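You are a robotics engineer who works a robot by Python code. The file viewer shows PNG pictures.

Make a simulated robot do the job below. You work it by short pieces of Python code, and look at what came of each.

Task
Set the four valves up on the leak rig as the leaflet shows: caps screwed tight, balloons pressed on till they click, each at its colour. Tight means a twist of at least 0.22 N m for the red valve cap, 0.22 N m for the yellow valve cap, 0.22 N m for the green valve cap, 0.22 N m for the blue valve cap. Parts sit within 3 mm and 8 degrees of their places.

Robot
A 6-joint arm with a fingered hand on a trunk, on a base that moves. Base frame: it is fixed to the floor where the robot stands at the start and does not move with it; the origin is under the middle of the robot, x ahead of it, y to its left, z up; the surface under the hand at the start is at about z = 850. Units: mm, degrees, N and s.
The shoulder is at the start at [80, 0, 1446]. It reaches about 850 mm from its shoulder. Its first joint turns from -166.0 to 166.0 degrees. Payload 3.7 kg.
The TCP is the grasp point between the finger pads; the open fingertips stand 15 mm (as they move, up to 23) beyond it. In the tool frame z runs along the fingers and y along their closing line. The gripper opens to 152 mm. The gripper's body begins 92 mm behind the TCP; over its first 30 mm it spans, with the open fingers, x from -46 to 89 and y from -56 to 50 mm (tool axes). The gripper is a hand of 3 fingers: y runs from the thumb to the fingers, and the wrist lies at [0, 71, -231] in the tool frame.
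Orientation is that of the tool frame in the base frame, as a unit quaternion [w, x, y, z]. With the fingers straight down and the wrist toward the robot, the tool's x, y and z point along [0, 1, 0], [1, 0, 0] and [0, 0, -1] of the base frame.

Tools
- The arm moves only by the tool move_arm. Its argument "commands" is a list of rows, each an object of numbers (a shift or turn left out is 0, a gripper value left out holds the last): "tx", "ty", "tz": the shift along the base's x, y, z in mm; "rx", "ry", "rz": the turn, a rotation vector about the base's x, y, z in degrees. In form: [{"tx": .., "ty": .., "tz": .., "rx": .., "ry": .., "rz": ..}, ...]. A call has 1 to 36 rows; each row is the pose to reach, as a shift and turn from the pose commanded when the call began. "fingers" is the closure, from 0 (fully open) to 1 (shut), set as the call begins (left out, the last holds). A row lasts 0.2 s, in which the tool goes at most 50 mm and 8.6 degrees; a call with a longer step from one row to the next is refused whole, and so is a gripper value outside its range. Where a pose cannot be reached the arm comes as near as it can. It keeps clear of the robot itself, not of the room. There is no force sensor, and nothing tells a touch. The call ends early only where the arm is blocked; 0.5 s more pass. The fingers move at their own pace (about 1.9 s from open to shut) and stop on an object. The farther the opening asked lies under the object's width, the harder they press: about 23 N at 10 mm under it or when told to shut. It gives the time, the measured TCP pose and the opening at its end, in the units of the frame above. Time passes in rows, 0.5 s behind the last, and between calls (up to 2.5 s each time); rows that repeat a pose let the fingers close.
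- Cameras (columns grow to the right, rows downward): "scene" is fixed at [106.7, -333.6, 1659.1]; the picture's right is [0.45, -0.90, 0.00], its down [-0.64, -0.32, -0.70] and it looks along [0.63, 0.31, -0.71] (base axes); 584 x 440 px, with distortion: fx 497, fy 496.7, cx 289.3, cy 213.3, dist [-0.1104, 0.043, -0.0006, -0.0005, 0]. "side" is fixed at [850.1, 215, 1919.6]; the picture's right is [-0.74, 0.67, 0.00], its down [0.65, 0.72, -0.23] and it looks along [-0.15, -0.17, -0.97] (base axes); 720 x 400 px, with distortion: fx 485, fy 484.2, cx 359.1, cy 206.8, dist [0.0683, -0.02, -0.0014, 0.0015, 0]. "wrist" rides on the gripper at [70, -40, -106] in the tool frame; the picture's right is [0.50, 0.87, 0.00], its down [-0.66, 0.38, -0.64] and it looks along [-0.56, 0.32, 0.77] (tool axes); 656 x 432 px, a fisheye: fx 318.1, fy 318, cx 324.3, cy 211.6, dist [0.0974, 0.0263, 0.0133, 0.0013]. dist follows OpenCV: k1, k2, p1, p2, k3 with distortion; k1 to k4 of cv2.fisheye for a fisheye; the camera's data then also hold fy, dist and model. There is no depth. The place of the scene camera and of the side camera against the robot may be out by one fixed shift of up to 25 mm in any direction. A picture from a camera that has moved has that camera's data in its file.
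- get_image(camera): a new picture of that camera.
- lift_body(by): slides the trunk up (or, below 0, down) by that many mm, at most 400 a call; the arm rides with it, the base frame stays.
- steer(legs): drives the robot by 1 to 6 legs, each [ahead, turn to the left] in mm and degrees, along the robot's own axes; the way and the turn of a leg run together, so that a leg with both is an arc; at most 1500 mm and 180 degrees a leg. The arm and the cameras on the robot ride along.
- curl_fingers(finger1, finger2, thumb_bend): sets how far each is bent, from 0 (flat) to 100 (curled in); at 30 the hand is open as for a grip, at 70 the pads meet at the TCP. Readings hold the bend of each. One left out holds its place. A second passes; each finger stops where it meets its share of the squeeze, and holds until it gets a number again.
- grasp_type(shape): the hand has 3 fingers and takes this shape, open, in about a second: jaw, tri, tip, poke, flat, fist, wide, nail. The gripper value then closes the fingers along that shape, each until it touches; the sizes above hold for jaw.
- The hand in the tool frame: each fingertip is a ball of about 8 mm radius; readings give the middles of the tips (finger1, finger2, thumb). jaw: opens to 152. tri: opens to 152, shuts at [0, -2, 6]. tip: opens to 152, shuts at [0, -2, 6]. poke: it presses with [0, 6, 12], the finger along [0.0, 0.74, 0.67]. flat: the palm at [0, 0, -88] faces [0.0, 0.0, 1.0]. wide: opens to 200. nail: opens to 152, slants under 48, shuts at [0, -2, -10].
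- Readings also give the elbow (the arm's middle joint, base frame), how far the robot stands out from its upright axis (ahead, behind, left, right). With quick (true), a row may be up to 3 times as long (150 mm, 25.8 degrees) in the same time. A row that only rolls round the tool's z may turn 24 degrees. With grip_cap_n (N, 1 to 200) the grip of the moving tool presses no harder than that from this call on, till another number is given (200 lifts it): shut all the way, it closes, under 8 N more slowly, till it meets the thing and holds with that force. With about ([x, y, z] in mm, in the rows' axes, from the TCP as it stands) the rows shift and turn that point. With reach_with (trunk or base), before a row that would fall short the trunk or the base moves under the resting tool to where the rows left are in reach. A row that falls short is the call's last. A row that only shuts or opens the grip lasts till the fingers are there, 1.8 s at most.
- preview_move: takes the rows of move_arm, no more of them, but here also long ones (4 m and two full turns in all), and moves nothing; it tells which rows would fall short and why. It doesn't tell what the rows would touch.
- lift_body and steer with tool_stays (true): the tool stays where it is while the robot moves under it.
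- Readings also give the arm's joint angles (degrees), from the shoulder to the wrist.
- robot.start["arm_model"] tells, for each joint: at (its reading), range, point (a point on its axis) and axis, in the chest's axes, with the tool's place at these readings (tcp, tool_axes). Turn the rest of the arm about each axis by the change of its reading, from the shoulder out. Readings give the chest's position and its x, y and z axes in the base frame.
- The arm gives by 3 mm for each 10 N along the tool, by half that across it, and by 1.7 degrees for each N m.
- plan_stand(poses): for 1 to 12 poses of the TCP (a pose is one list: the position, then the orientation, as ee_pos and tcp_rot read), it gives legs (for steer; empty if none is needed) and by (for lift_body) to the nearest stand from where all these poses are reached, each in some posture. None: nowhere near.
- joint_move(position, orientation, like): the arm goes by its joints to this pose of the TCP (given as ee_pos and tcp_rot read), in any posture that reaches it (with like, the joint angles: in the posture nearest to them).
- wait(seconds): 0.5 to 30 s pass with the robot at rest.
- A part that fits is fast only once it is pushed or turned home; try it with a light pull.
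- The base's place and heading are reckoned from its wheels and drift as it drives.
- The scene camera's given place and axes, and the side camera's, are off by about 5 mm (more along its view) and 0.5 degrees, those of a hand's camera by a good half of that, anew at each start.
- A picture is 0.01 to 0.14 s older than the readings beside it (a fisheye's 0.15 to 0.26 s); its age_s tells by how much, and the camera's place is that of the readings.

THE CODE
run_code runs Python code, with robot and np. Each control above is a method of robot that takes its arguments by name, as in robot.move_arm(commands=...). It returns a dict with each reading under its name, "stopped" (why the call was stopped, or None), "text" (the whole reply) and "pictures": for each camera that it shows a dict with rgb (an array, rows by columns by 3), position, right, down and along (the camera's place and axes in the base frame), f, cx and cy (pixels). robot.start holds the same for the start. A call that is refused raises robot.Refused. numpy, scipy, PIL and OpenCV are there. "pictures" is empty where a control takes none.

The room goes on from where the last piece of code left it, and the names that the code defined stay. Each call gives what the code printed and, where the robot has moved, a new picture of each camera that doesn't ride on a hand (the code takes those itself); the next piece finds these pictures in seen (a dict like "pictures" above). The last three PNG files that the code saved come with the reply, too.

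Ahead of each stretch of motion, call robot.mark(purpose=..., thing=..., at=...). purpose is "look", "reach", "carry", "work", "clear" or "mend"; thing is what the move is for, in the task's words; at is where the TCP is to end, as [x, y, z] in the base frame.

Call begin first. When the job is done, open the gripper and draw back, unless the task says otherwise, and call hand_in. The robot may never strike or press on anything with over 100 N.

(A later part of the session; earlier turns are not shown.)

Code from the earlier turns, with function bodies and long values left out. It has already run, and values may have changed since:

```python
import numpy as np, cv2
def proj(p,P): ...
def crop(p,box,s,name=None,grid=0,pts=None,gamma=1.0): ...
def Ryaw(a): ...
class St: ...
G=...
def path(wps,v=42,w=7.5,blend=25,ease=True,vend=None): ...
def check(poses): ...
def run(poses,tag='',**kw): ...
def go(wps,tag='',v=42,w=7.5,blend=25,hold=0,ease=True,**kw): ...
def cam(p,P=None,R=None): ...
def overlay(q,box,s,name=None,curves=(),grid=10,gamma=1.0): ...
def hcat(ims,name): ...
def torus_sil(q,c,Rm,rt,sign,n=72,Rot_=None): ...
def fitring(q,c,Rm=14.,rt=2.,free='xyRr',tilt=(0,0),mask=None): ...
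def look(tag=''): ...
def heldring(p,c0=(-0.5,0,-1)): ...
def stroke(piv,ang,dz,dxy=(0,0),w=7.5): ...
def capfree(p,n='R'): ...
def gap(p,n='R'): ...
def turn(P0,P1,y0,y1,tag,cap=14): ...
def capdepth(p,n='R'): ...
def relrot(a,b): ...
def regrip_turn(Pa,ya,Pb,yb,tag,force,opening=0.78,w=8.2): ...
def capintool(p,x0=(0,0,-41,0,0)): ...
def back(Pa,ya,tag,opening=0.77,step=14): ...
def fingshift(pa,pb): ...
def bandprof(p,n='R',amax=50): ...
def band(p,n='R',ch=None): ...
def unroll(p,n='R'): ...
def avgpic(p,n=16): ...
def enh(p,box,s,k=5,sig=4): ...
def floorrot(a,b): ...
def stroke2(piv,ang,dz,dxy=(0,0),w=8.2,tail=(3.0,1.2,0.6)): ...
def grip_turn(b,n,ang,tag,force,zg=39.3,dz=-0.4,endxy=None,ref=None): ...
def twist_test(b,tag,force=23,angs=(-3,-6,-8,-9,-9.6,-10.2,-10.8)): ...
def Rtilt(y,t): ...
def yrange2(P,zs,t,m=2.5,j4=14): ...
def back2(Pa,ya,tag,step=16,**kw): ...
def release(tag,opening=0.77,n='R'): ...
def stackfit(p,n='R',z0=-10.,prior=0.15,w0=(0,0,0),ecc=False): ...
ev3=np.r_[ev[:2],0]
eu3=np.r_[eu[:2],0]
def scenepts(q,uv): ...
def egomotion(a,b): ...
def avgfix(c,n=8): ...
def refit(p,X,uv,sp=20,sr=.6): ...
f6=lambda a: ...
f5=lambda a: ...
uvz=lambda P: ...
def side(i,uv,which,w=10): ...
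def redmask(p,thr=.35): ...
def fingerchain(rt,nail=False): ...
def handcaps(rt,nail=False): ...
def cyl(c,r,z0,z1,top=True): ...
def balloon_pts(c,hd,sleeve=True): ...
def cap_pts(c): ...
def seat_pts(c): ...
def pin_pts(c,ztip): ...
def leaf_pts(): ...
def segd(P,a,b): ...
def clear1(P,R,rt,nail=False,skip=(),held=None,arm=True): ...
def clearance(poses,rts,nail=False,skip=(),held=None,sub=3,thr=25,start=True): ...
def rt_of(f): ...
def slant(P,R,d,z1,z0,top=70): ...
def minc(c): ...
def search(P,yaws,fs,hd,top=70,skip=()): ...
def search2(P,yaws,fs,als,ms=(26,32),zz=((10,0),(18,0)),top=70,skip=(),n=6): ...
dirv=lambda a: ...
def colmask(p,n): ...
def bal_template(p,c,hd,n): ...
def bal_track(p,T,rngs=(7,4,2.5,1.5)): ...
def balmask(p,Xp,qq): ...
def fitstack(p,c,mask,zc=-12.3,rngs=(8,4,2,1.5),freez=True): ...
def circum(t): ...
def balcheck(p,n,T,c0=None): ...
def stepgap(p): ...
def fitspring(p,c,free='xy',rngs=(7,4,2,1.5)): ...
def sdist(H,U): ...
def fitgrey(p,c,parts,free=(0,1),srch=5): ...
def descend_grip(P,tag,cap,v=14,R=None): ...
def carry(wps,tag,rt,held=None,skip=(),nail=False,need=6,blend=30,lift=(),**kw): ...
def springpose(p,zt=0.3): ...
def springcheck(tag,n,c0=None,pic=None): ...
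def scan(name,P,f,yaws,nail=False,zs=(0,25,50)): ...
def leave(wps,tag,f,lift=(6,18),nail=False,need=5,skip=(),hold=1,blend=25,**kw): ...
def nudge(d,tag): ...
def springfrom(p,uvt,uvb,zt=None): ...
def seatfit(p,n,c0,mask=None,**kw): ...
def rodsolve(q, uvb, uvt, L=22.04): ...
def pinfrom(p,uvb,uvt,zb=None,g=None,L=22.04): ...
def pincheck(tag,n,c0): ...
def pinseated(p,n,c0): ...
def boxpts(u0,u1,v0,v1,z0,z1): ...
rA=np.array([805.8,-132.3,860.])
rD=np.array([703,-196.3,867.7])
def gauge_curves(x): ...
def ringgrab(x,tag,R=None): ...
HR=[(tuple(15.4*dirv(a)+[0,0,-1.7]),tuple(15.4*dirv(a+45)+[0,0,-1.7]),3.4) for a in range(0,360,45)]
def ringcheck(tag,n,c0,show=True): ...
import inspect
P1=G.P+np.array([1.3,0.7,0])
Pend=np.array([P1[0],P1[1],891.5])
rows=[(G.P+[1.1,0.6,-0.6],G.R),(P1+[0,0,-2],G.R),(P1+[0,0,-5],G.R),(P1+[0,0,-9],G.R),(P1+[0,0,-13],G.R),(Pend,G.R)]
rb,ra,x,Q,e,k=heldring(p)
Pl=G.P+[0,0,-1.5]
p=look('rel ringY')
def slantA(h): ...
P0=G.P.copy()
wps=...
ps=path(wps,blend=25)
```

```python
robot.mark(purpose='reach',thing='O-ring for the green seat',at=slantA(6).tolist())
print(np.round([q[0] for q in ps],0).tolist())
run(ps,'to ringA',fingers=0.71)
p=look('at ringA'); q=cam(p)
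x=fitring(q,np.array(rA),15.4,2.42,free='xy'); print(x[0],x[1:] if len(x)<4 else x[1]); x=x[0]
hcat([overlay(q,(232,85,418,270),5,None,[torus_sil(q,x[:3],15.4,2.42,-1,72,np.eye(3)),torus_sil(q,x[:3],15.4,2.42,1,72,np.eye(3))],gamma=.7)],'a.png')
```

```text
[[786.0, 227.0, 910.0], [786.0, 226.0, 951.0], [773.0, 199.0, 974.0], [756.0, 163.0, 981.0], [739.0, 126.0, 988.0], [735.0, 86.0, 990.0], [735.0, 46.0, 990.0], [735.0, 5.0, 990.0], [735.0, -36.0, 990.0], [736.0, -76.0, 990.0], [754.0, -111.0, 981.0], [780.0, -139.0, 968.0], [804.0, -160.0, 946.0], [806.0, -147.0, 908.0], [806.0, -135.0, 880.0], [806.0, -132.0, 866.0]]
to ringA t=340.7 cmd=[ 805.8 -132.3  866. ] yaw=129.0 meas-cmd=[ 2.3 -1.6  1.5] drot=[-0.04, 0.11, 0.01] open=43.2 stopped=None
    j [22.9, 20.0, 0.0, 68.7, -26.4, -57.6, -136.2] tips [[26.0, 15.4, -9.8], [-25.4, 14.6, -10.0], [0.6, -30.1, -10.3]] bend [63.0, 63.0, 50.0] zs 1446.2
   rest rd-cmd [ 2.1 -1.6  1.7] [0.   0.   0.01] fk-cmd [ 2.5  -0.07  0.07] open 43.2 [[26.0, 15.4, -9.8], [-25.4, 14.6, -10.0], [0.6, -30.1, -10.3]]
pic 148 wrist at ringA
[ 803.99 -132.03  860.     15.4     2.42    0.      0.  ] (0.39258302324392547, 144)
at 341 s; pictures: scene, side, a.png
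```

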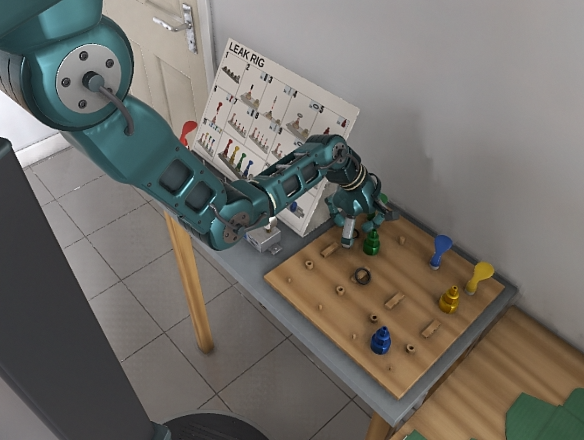

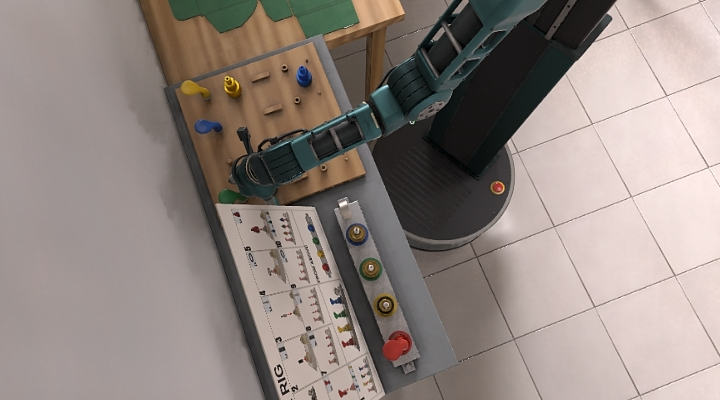

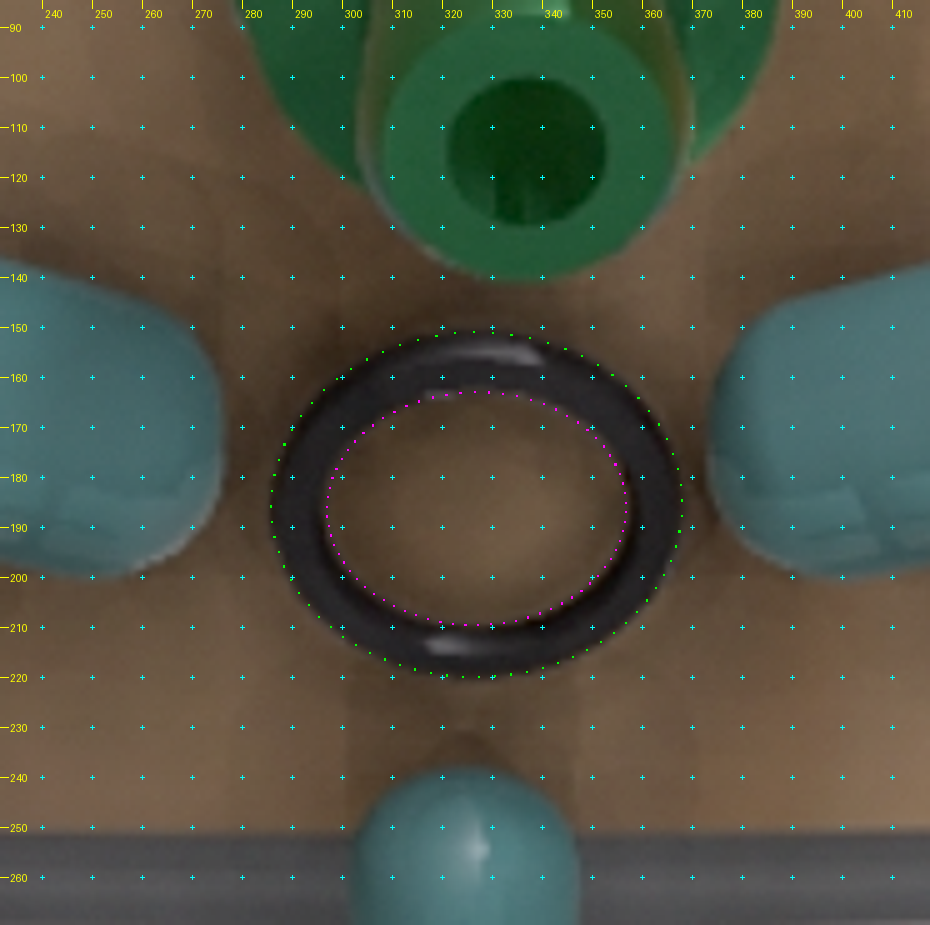

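```python
x3=fitring(q,np.array(x[:3]),15.4,2.42,free='xyz'); print(x3)
xg=np.array(x3[0][:3]); 
if abs(xg[2]-860)>1.5: xg=np.array(x[:3])
robot.mark(purpose='reach',thing='O-ring for the green seat',at=[xg[0],xg[1],xg[2]-3.5])
p=ringgrab(xg,'ringA'); p=look('ringA grip rest')
rb,ra,xx,Q,e,k=heldring(p); print(rb,xx,e,k)
hcat([crop(p,(232,85,418,270),5,gamma=.7)],'a.png')
```

```text
(array([ 803.71, -132.78,  861.15,   15.4 ,    2.42,    0.  ,    0.  ]), 0.2560482068506047, 144)
ringA touch t=342.2 cmd=[ 803.7 -132.8  857.6] yaw=129.0 meas-cmd=[1.5 0.5 3. ] drot=[-0.04, 0.11, 0.05] open=43.8 stopped=None
    j [23.0, 19.7, 0.0, 67.7, -26.8, -56.2, -135.6] tips [[26.0, 15.4, -9.8], [-25.4, 14.6, -10.0], [0.6, -30.1, -10.3]] bend [63.0, 63.0, 50.0] zs 1447.0
ringA grip t=342.9 cmd=[ 803.7 -132.8  857.6] yaw=129.0 meas-cmd=[ 1.1 -0.   1.7] drot=[-0.04, 0.11, 0.05] open=33.7 stopped=None
    j [23.0, 19.7, 0.0, 67.7, -26.8, -56.2, -135.6] tips [[21.2, 11.9, -10.2], [-21.3, 12.2, -10.3], [-0.7, -24.3, -9.9]] bend [68.0, 67.0, 54.0] zs 1447.0
pic 149 wrist ringA grip
[ 0.47  0.07  1.67 15.4   2.42  0.7   0.2 ]
   rest rd-cmd [0.69 0.28 1.35] [0.07 0.15 0.05] fk-cmd [2.86 0.5  2.39] open 31.0 [[18.7, 10.7, -10.9], [-19.6, 12.4, -11.2], [-0.7, -23.3, -11.3]]
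pic 150 wrist ringA grip rest
[ 0.65 -0.11 -2.37] [ 803.27 -133.28  860.02   15.4     2.42   -0.23    0.48] 0.2849005289408528 106
at 343 s; pictures: scene, side, a.png
```

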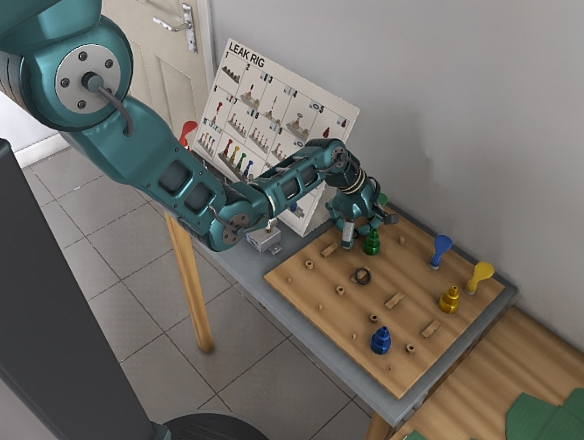

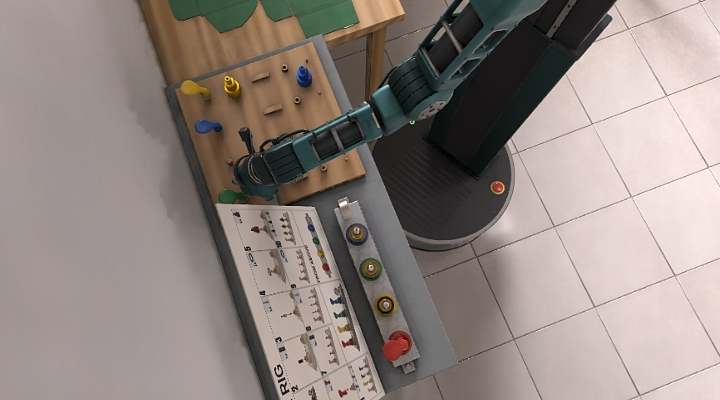

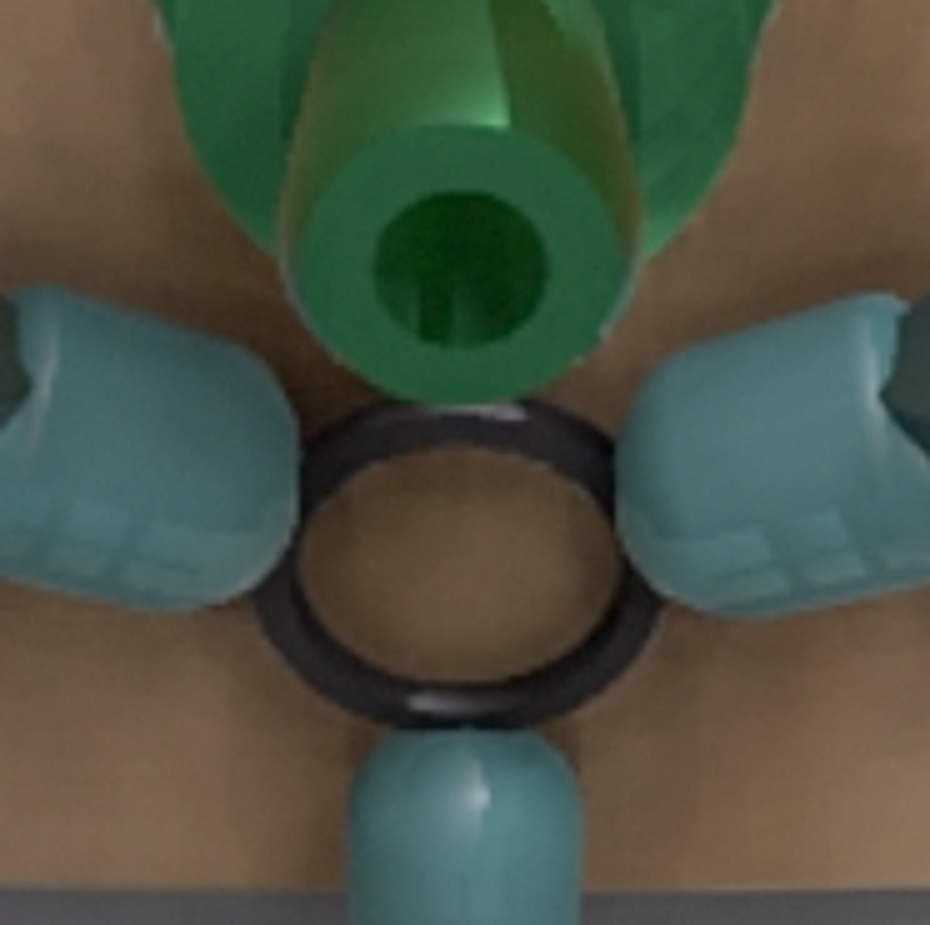

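```python
sG=np.array(G.seat['G'],float); P0=G.P.copy(); print(HR)
wps=[(P0+[-3,-32,92],Ryaw(129)),(np.array([745,-90,985.]),Ryaw(135)),(np.array([735,60,985.]),Ryaw(148)),(sG+[0,0,73],Ryaw(150)),(sG+[0,0,31],Ryaw(150))]
Pk=G.P; G.P=P0+[0,0,16]; ps=[(P0+[0,0,8],G.R),(P0+[0,0,16],G.R)]+path(wps,blend=22); G.P=Pk
print(np.round([q_[0] for q_ in ps],0).tolist()); print(check(ps).min(),clearance(ps,23,True,(),HR,thr=22))
```

```text
[((np.float64(15.4), np.float64(0.0), np.float64(-1.7)), (np.float64(10.889444430272833), np.float64(10.889444430272832), np.float64(-1.7)), 3.4), ((np.float64(10.889444430272833), np.float64(10.889444430272832), np.float64(-1.7)), (np.float64(9.42978035343462e-16), np.float64(15.4), np.float64(-1.7)), 3.4), ((np.float64(9.42978035343462e-16), np.float64(15.4), np.float64(-1.7)), (np.float64(-10.889444430272832), np.float64(10.889444430272833), np.float64(-1.7)), 3.4), ((np.float64(-10.889444430272832), np.float64(10.889444430272833), np.float64(-1.7)), (np.float64(-15.4), np.float64(1.885956070686924e-15), np.float64(-1.7)), 3.4), ((np.float64(-15.4), np.float64(1.885956070686924e-15), np.float64(-1.7)), (np.float64(-10.889444430272835), np.float64(-10.889444430272832), np.float64(-1.7)), 3.4), ((np.float64(-10.889444430272835), np.float64(-10.889444430272832), np.float64(-1.7)), (np.float64(-2.8289341060303857e-15), np.float64(-15.4), np.float64(-1.7)), 3.4), ((np.float64(-2.8289341060303857e-15), np.float64(-15.4), np.float64(-1.7)), (np.float64(10.88944443027283), np.float64(-10.889444430272835), np.float64(-1.7)), 3.4), ((np.float64(10.88944443027283), np.float64(-10.889444430272835), np.float64(-1.7)), (np.float64(15.4), np.float64(-3.771912141373848e-15), np.float64(-1.7)), 3.4)]
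[[804.0, -133.0, 866.0], [804.0, -133.0, 874.0], [803.0, -140.0, 892.0], [802.0, -155.0, 927.0], [788.0, -148.0, 958.0], [766.0, -119.0, 971.0], [747.0, -87.0, 983.0], [742.0, -49.0, 985.0], [740.0, -10.0, 985.0], [737.0, 29.0, 985.0], [738.0, 68.0, 984.0], [747.0, 106.0, 981.0], [757.0, 143.0, 975.0], [758.0, 150.0, 948.0], [758.0, 150.0, 934.0]]
21.0 {'blk1': (7.6, 'f12', 0), 'pinG': (9.0, 'held', 14), 'balG': (11.9, 'th2', 0), 'capG': (14.8, 'held', 3), 'leaf': (15.3, 'f21', 1), 'sprG': (20.6, 'held', 14)}
at 343 s; pictures: none, as the robot has not moved
```

```python
robot.mark(purpose='carry',thing='O-ring onto the green seat',at=(sG+[0,0,-13]).tolist())
run(ps,'ringA to G')
p,c,rb,ra,x=ringcheck('ring over G','G',sG)
```

```text
ringA to G t=346.8 cmd=[758.5 150.  934.5] yaw=150.0 meas-cmd=[-0.2  0.2  1.1] drot=[-0.27, 0.24, 0.0] open=30.2 stopped=None
    j [-17.9, 12.0, 0.0, 95.5, -32.5, -83.6, -127.8] tips [[18.7, 10.7, -10.9], [-20.1, 10.5, -9.6], [-0.7, -23.3, -11.3]] bend [69.0, 68.0, 54.0] zs 1447.2
   rest rd-cmd [-0.2  0.2  1.5] [-0.31  0.08 -0.1 ] fk-cmd [0.72 1.26 2.  ] open 30.2 [[18.7, 10.7, -10.9], [-20.1, 10.5, -9.6], [-0.7, -23.3, -11.3]]
pic 151 wrist ring over G
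 seat [759.74 149.52 903.57] (0.18, 129)
 ring in tool [ 0.11 -0.15 -1.7 ] 0.14 101 tilt [-0.1  0.3] ring - seat [-1.16  0.31 32.63]
at 347 s; pictures: scene, side, a.png
```

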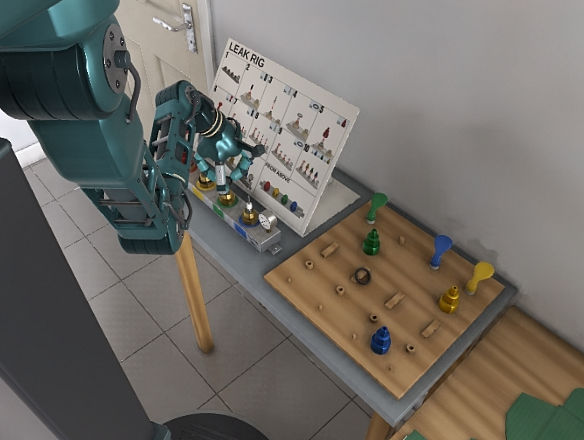

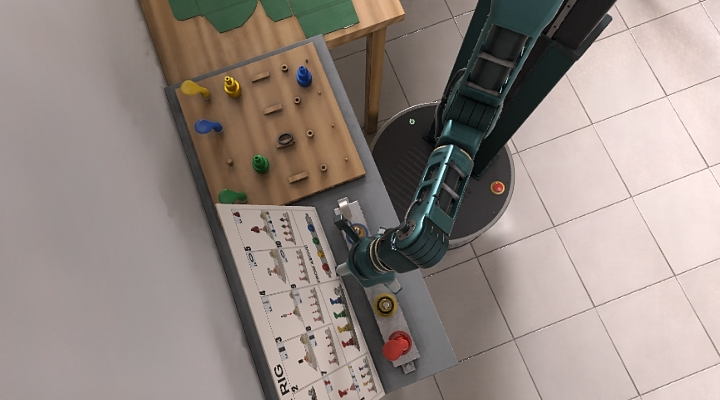

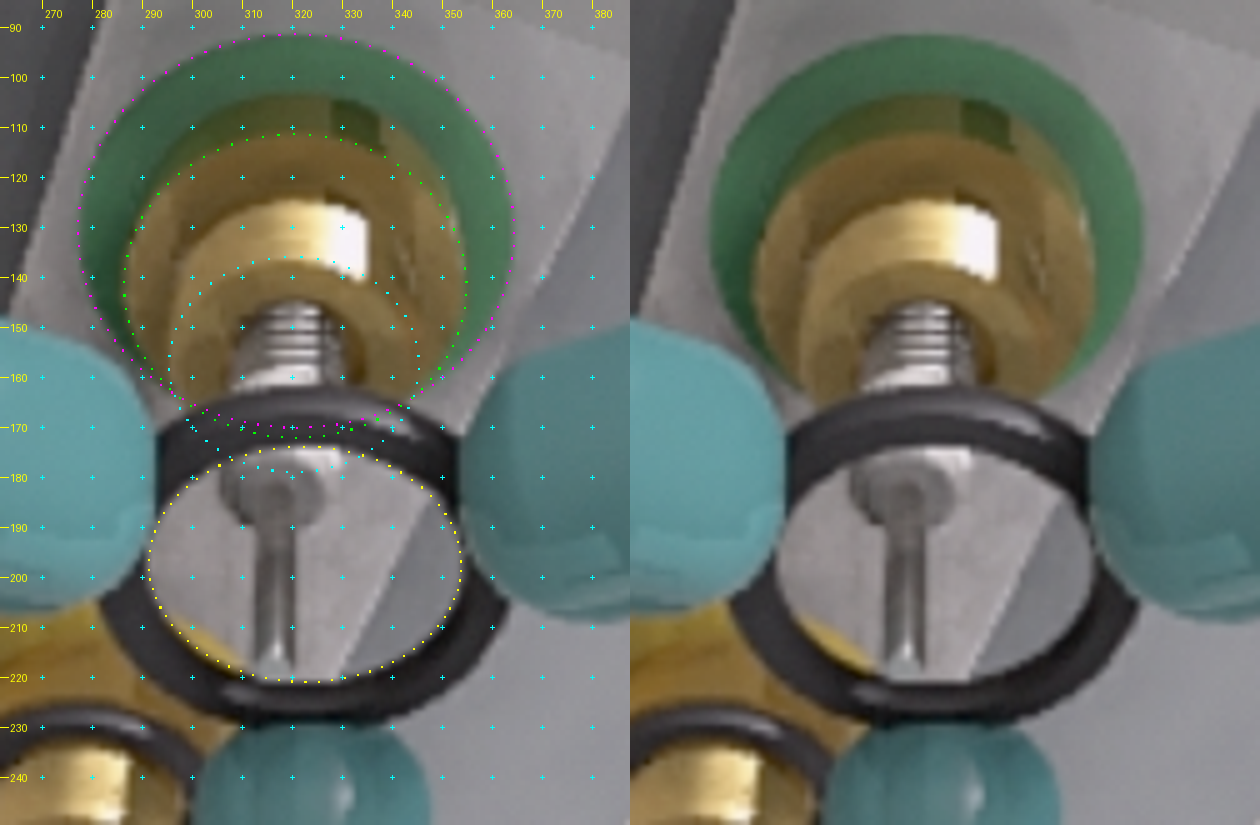

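```python
d=c+[0,0,4.5]-x[:3]
go([(G.P+d,G.R)],'ring above G',v=14)
p,c,rb,ra,x=ringcheck('ring above G','G',c)
```

```text
ring above G t=348.5 cmd=[759.7 149.7 906.4] yaw=150.0 meas-cmd=[ 0.4 -0.4  0.8] drot=[-0.37, 0.18, 0.0] open=30.2 stopped=None
    j [-17.5, 11.7, 0.0, 89.9, -32.9, -78.3, -124.9] tips [[18.7, 10.7, -10.9], [-20.1, 10.5, -9.6], [-0.7, -23.3, -11.3]] bend [69.0, 68.0, 54.0] zs 1447.2
   rest rd-cmd [ 0.44 -0.39  0.93] [-0.26 -0.02 -0.16] fk-cmd [ 1.15 -0.72  1.  ] open 30.2 [[18.7, 10.7, -10.9], [-20.1, 10.5, -9.6], [-0.7, -23.3, -11.3]]
pic 152 wrist ring above G
 seat [758.49 150.71 903.85] (0.13, 61)
 ring in tool [ 0.17 -0.17 -1.68] 0.27 94 tilt [0.4 0.1] ring - seat [ 1.24 -1.25  4.2 ]
at 349 s; pictures: scene, side, a.png
```

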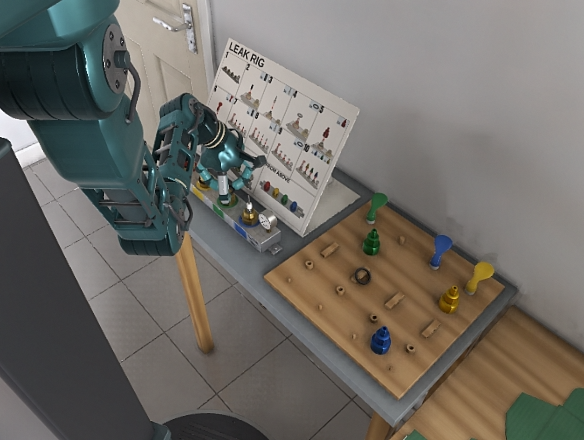

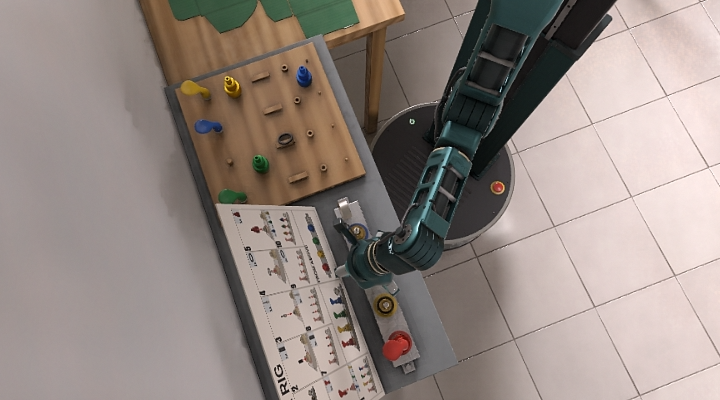

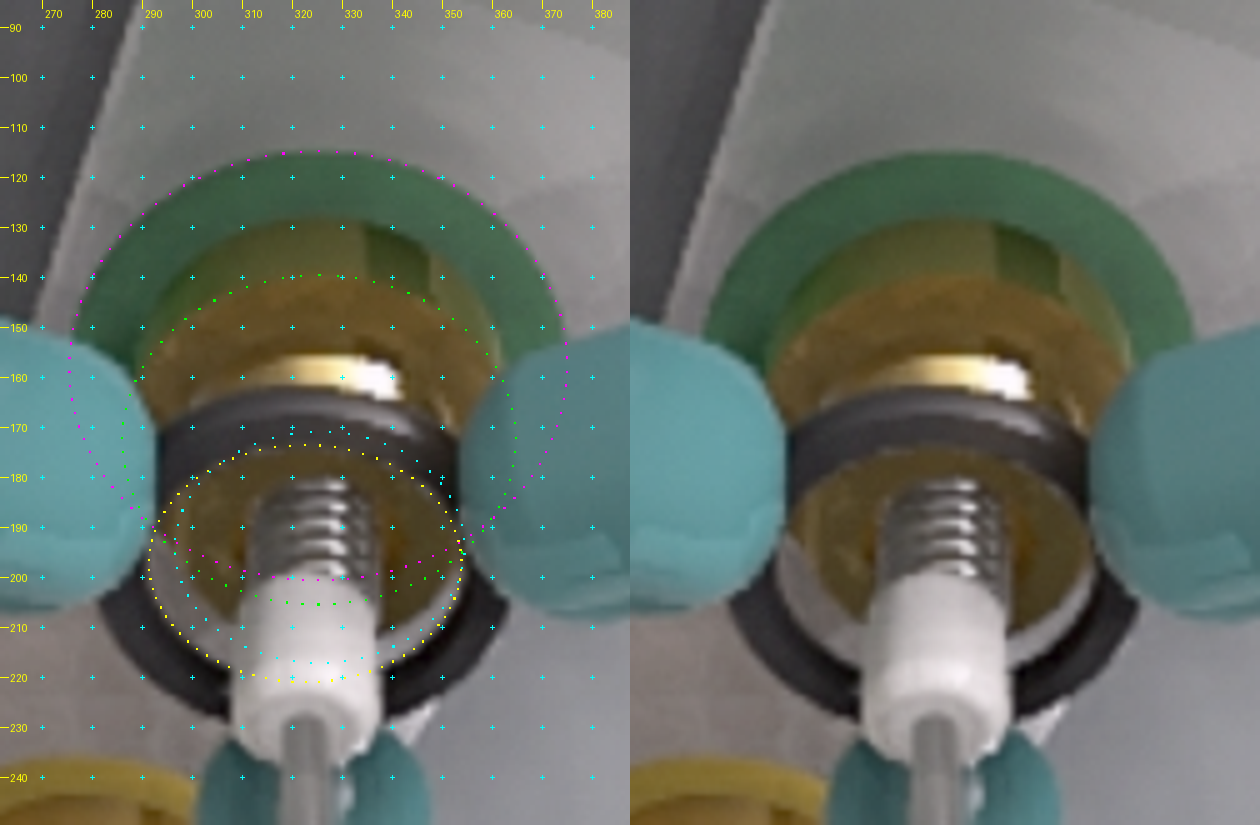

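```python
def ringslide(c,x,tag,gain=0.9):
    d=(c-x[:3]); P1=G.P+np.array([d[0]*gain,d[1]*gain,0]); dz=d[2]-13.2
    rows=[(G.P+[d[0]*.8,d[1]*.8,-0.4],G.R),(P1+[0,0,-1.5],G.R),(P1+[0,0,-4.5],G.R),(P1+[0,0,-9],G.R),(P1+[0,0,dz+3.5],G.R),(P1+[0,0,dz],G.R)]
    run(rows,tag); p=look(tag); hcat([crop(G.pics[37],(262,85,388,250),5,gamma=.7),crop(p,(262,85,388,250),5,gamma=.7)],'a.png'); return p
p=ringslide(c,x,'ring onG')
```

```text
ring onG t=350.6 cmd=[758.6 150.8 889. ] yaw=150.0 meas-cmd=[ 1.8 -1.   1. ] drot=[-0.26, -0.02, -0.16] open=30.2 stopped=None
    j [-17.6, 11.4, 0.0, 86.6, -33.3, -75.4, -122.8] tips [[18.7, 10.7, -10.9], [-20.1, 10.5, -9.6], [-0.7, -23.3, -11.3]] bend [69.0, 68.0, 54.0] zs 1447.2
   rest rd-cmd [ 1.85 -0.91  0.93] [-0.26 -0.02 -0.16] fk-cmd [ 1.65 -1.46  1.95] open 30.2 [[18.7, 10.7, -10.9], [-20.1, 10.5, -9.6], [-0.7, -23.3, -11.3]]
pic 153 wrist ring onG
at 351 s; pictures: scene, side, a.png
```

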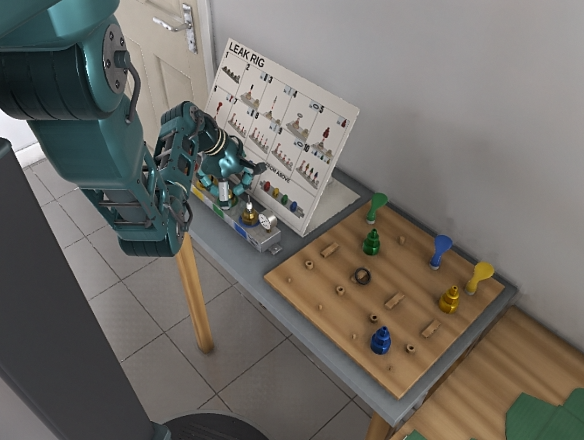

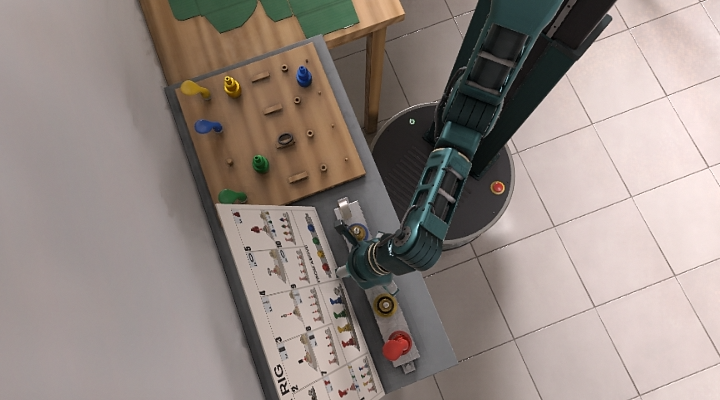

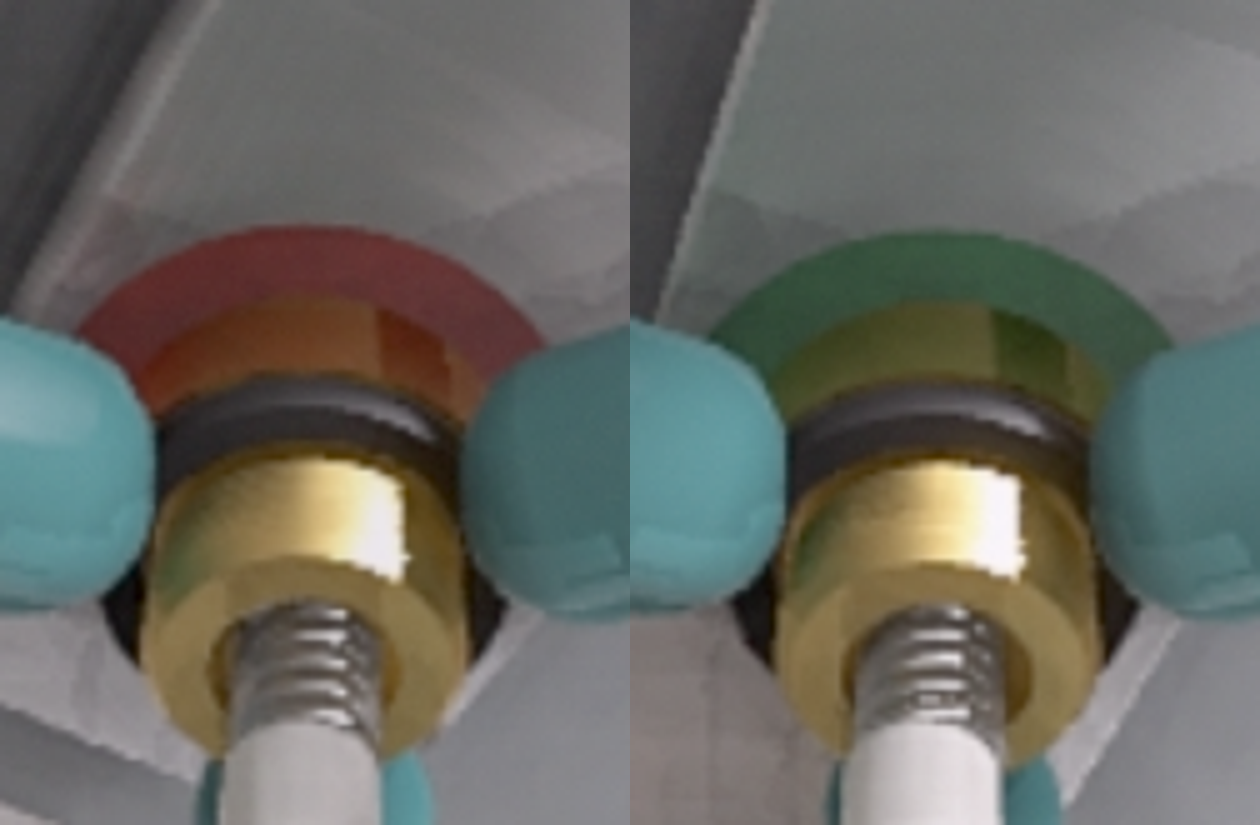

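```python
robot.mark(purpose='clear',thing='O-ring on the green seat',at=G.P.tolist())
run([(G.P.copy(),G.R)],'rel ringG',fingers=0.72)
p=look('rel ringG')
print(rD,eu3,ev3); b=np.array(G.obs['blk2']); print(b.shape); print(np.round([uvz(b_) for b_ in (b.min(0),b.max(0))],1) if b.ndim==2 else b)
U=np.c_[b@eu3,b@ev3,b[:,2]]; print(U.min(0),U.max(0),np.array(rD)@eu3,np.array(rD)@ev3)
# pictures in which ring D is seen from near
best=[]
for pp in G.pics:
    if pp['cam']!='wrist': continue
    qq=cam(pp); dd=np.array(rD)-np.array(qq['position']); dist=np.linalg.norm(dd); ang=np.degrees(np.arccos(dd@np.array(qq['along'])/dist))
    if dist<260 and ang<45: best.append((pp['id'],pp['tag'],round(dist),round(ang)))
print(best)
hcat([crop(p,(242,85,408,270),5,gamma=.7)],'a.png')
```

```text
rel ringG t=352.3 cmd=[758.6 150.8 889. ] yaw=150.0 meas-cmd=[ 1.8 -1.   0.8] drot=[-0.26, -0.02, -0.16] open=41.3 stopped=None
    j [-17.6, 11.4, 0.0, 86.6, -33.4, -75.3, -122.8] tips [[25.0, 15.1, -10.2], [-25.9, 15.1, -10.4], [-0.5, -29.0, -10.1]] bend [64.0, 64.0, 50.0] zs 1447.2
   rest rd-cmd [ 1.85 -1.01  0.83] [-0.26 -0.02 -0.16] fk-cmd [ 2.   -1.28  2.02] open 41.1 [[25.0, 15.1, -10.2], [-25.9, 15.1, -10.4], [-0.5, -29.0, -10.1]]
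pic 154 wrist rel ringG
[ 703.  -196.3  867.7] [ 0.94 -0.35  0.  ] [0.35 0.94 0.  ]
(144, 3)
[[713.7  52.2 859.5]
 [746.6  93.  866.7]]
[708.18  66.82 859.5 ] [752.19  78.42 866.7 ] 726.9915000000001 66.02449999999997
[(28, 'nail open', 207, 31), (29, 'nail 0.7', 160, 32), (30, 'nail 0.7 b', 160, 32), (31, 'ringC low', 106, 25), (32, 'ringC touch', 99, 23), (33, 'ringC grip', 99, 23), (34, 'ringC lift', 130, 27), (40, 'atCapR', 216, 12), (87, 'over balR', 199, 40), (88, 'over balR rest', 199, 40), (101, 'over S2', 205, 34), (102, 'S2 grip', 190, 36), (107, 'S3 grip', 248, 22), (123, 'at P2', 163, 21), (124, 'P2 grip', 157, 23), (129, 'at P3', 221, 14), (130, 'P3 grip', 216, 16), (141, 'at ringB', 140, 33), (142, 'ringB grip', 133, 33), (143, 'ringB grip rest', 133, 33)]
at 353 s; pictures: scene, side, a.png
```

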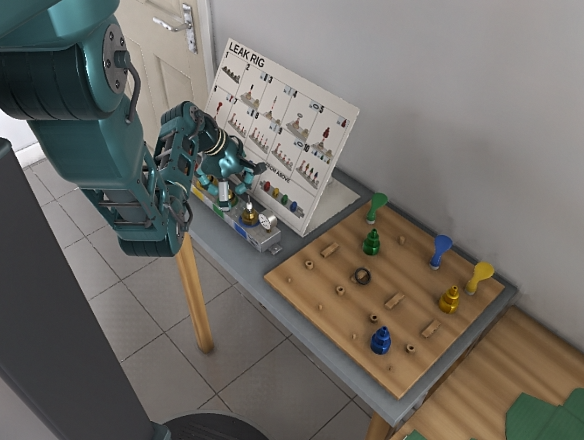

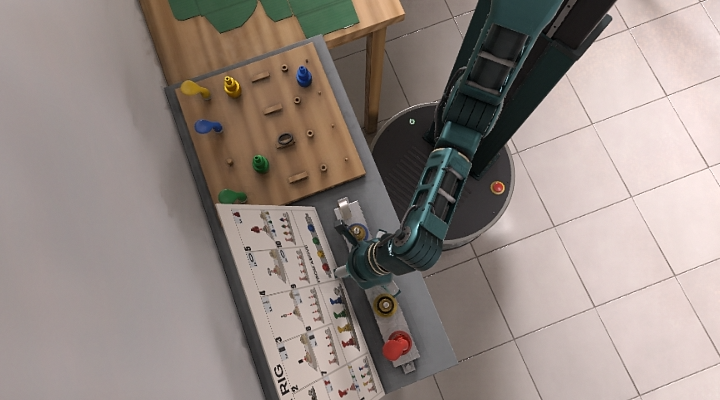

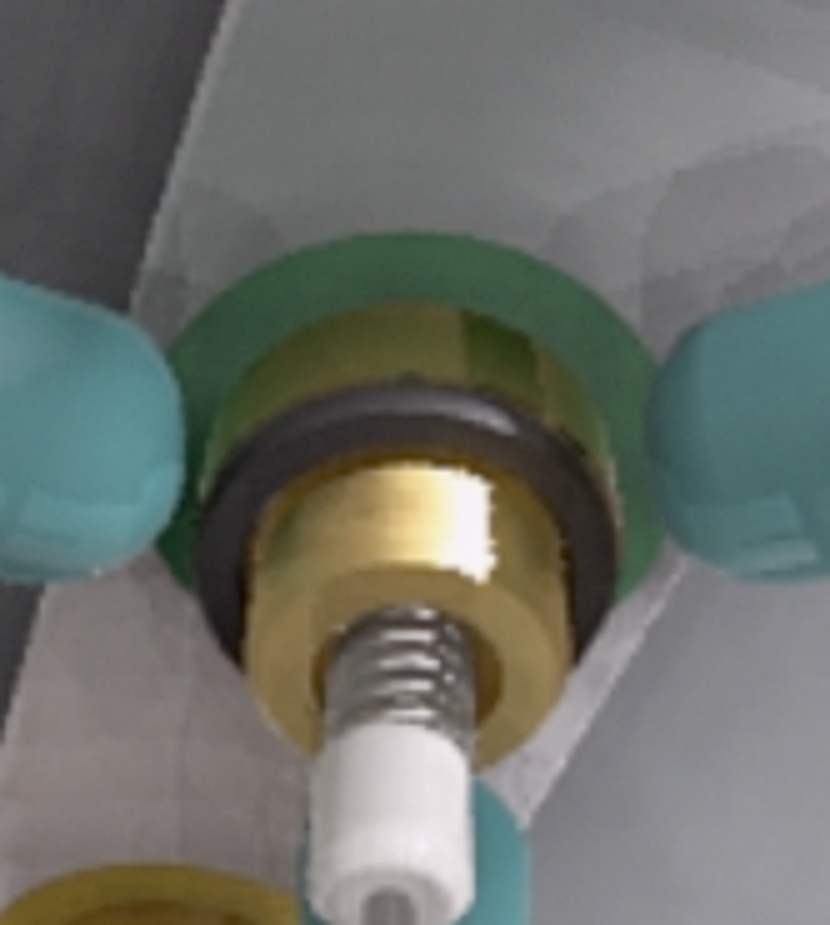

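```python
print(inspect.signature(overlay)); 
def prj(q,X):
    return np.array(proj(q,np.atleast_2d(X)))
ims=[]
for i in (32,123,141):
    qq=cam(G.pics[i]); uv=prj(qq,rD).ravel(); print(i,uv)
    box=(int(uv[0]-65),int(uv[1]-65),int(uv[0]+65),int(uv[1]+65))
    ims.append(crop(G.pics[i],box,4,gamma=.7))
hcat(ims,'a.png')
```

```text
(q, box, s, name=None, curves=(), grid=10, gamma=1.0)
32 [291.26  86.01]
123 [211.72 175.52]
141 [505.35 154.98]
at 353 s; pictures: a.png
```

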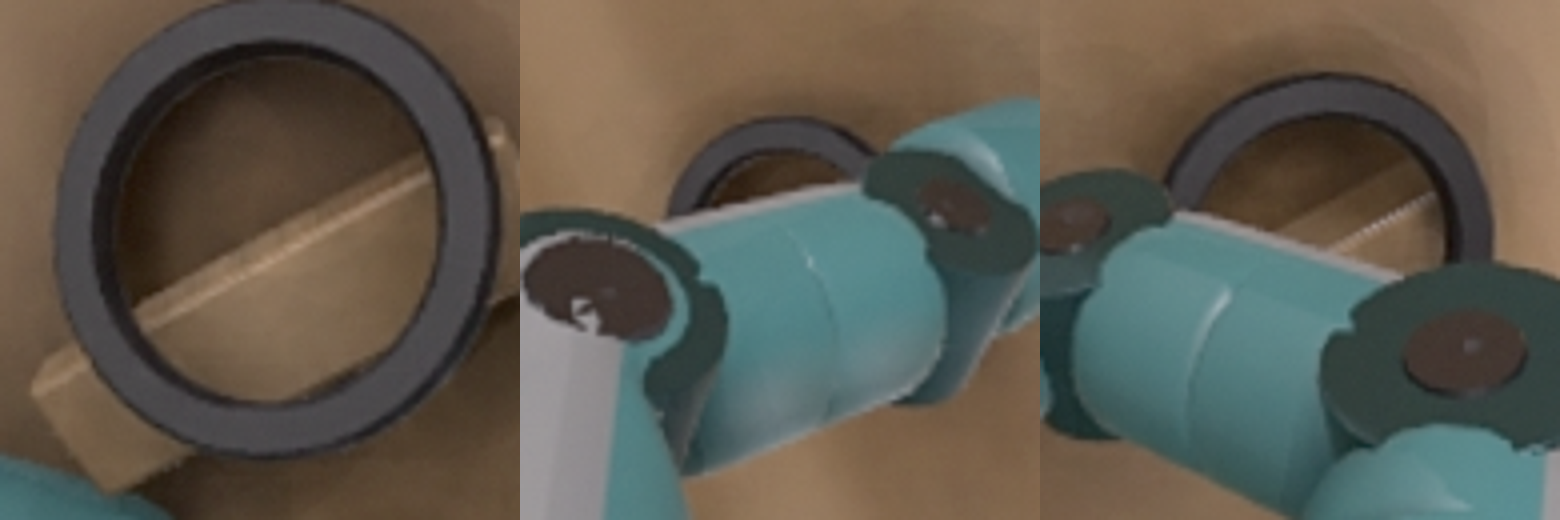

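```python
print([(pp['id'],pp['tag']) for pp in G.pics[:45]])
from PIL import Image
ids=[26,27,28,29]
ims=[Image.fromarray(G.pics[i]['rgb']) for i in ids]
W=Image.new('RGB',(656*2,432*2))
for k,im in enumerate(ims): W.paste(im,((k%2)*656,(k//2)*432))
W.save('a.png')
s0=robot.start['pictures']; print(s0.keys())
a=Image.fromarray(s0['scene']['rgb']); b=Image.fromarray(s0['side']['rgb'])
W=Image.new('RGB',(720+584,440)); W.paste(a,(0,0)); W.paste(b,(584,0)); W.save('b.png')
```

```text
[(0, 'start'), (1, 'preDrive'), (2, 'postDrive'), (3, 'hoverS1'), (4, 'hoverS1b'), (5, 'atS1'), (6, 'atS1b'), (7, 'gripS1'), (8, 'overG'), (9, 'hoverR'), (10, 'hoverR rest'), (11, 'hoverR wait'), (12, 'aboveR'), (13, 'inR'), (14, 'aboveR2'), (15, 'inR2'), (16, 'upR'), (17, 'atP1'), (18, 'gripP1'), (19, 'liftP1'), (20, 'pinHoverR'), (21, 'pinAboveR'), (22, 'pinInR'), (23, 'pinUpR'), (24, 'pinOverR'), (25, 'pinIn2'), (26, 'pinIn3'), (27, 'upR pin'), (28, 'nail open'), (29, 'nail 0.7'), (30, 'nail 0.7 b'), (31, 'ringC low'), (32, 'ringC touch'), (33, 'ringC grip'), (34, 'ringC lift'), (35, 'ring hoverR'), (36, 'ring aboveR'), (37, 'ring onR'), (38, 'upR ring'), (39, 'overCapR'), (40, 'atCapR'), (41, 'liftCapR'), (42, 'cap hoverR'), (43, 'cap aboveR'), (44, 'cap low')]
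dict_keys(['scene', 'wrist', 'side'])
at 353 s; pictures: a.png, b.png
```

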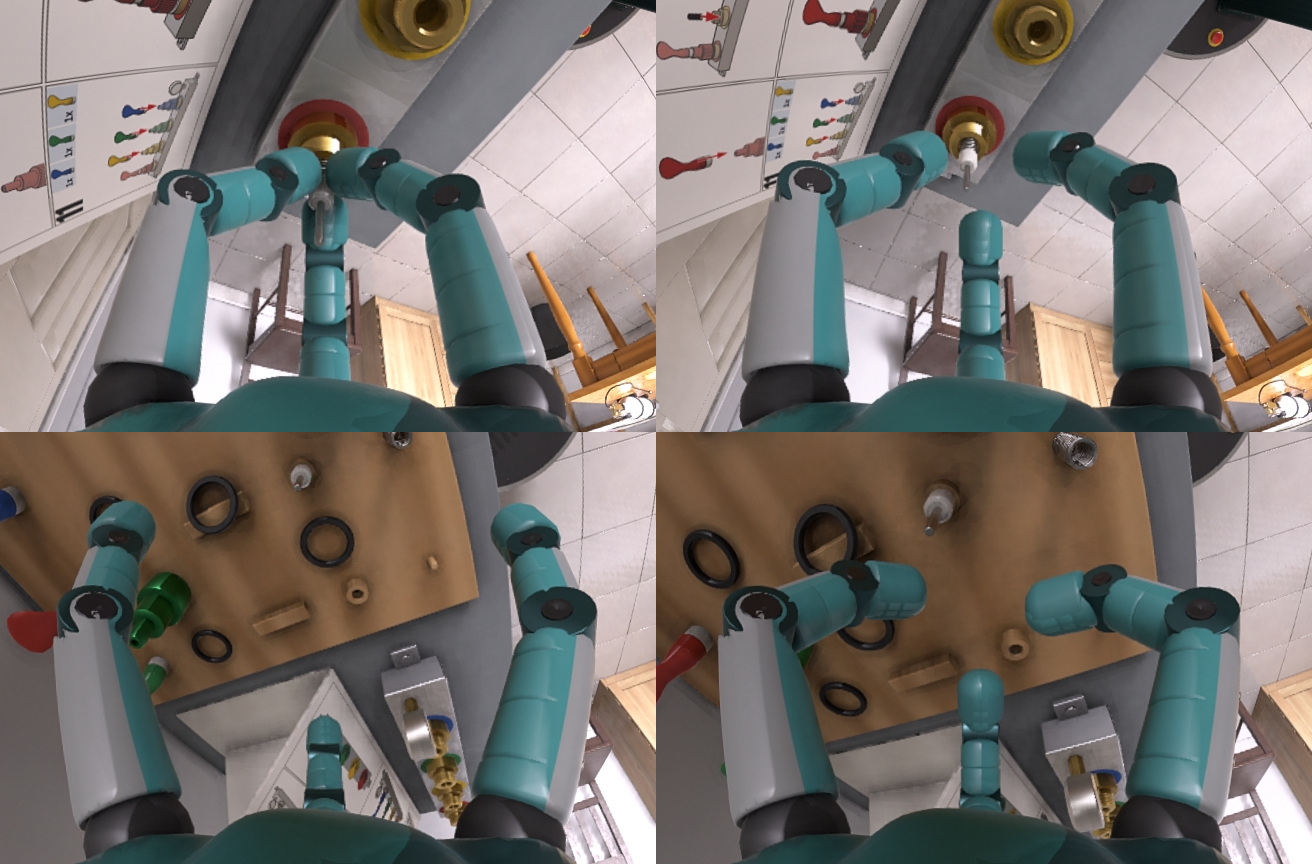

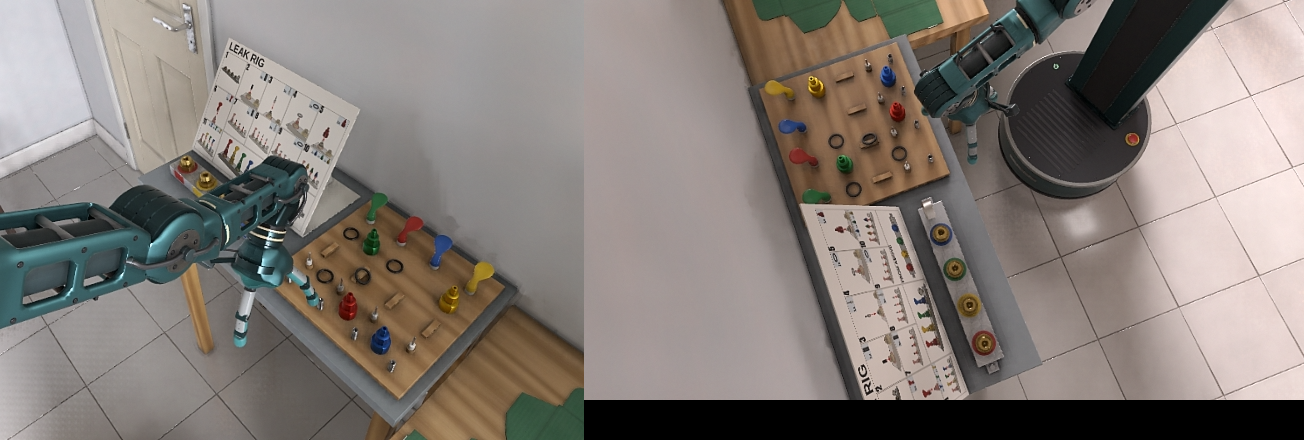

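```python
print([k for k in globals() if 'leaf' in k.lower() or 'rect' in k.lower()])
print([(pp['id'],pp['tag']) for pp in G.pics[45:]])
import os,glob; print(glob.glob('*.png')[:80])
```

```text
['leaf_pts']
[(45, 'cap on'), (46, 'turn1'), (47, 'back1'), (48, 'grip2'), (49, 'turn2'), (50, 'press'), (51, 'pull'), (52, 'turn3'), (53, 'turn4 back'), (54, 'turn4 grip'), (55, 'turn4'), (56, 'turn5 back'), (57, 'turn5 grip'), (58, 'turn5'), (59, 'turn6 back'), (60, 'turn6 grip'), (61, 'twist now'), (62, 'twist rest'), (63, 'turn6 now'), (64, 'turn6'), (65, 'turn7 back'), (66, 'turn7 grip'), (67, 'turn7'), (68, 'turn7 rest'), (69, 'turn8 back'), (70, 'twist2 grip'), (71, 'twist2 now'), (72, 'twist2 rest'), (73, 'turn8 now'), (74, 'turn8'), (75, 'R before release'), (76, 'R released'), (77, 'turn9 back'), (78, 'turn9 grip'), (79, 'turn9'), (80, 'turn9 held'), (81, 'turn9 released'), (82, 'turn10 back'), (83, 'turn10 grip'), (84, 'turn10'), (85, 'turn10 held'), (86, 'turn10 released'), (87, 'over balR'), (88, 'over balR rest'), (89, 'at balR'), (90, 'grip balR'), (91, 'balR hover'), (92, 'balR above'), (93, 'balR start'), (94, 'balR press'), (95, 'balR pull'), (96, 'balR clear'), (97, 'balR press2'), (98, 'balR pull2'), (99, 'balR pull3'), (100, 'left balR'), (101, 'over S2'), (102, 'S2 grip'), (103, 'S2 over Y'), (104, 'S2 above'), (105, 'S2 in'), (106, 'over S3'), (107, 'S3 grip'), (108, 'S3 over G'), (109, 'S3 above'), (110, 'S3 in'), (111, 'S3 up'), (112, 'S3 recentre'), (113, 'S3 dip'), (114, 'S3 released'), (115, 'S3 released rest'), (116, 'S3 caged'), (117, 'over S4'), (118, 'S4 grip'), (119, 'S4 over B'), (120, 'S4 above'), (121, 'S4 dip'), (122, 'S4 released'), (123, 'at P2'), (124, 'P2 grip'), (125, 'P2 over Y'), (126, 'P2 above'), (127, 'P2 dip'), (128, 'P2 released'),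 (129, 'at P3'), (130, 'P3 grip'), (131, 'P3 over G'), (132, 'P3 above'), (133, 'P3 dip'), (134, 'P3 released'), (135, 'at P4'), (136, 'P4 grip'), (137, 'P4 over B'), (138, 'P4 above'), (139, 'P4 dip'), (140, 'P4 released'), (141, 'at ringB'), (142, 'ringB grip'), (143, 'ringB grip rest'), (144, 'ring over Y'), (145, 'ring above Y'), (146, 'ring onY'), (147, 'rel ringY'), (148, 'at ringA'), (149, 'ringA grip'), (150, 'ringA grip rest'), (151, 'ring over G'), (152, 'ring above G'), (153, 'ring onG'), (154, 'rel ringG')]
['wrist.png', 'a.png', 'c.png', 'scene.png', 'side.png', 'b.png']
at 353 s; pictures: none, as the robot has not moved
```

```python
L=np.array(G.obs['leaf']); print(L.shape); Lc=L.mean(0); u_,s_,vt=np.linalg.svd(L-Lc,full_matrices=False); print(Lc,s_,vt)
ims=[Image.fromarray(G.pics[i]['rgb']) for i in (0,1,2,8)]
W=Image.new('RGB',(656*2,432*2))
for k,im in enumerate(ims): W.paste(im,((k%2)*656,(k//2)*432))
W.save('a.png')
Image.fromarray(seen['scene']['rgb']).crop((185,30,370,240)).resize((185*6,210*6),Image.LANCZOS).save('b.png')
```

```text
(5100, 3)
[904.57 132.03 976.13] [8762.1  6183.78    0.  ] [[ 0.36  0.93  0.  ]
 [-0.47  0.18 -0.86]
 [ 0.81 -0.31 -0.51]]
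at 353 s; pictures: a.png, b.png
```

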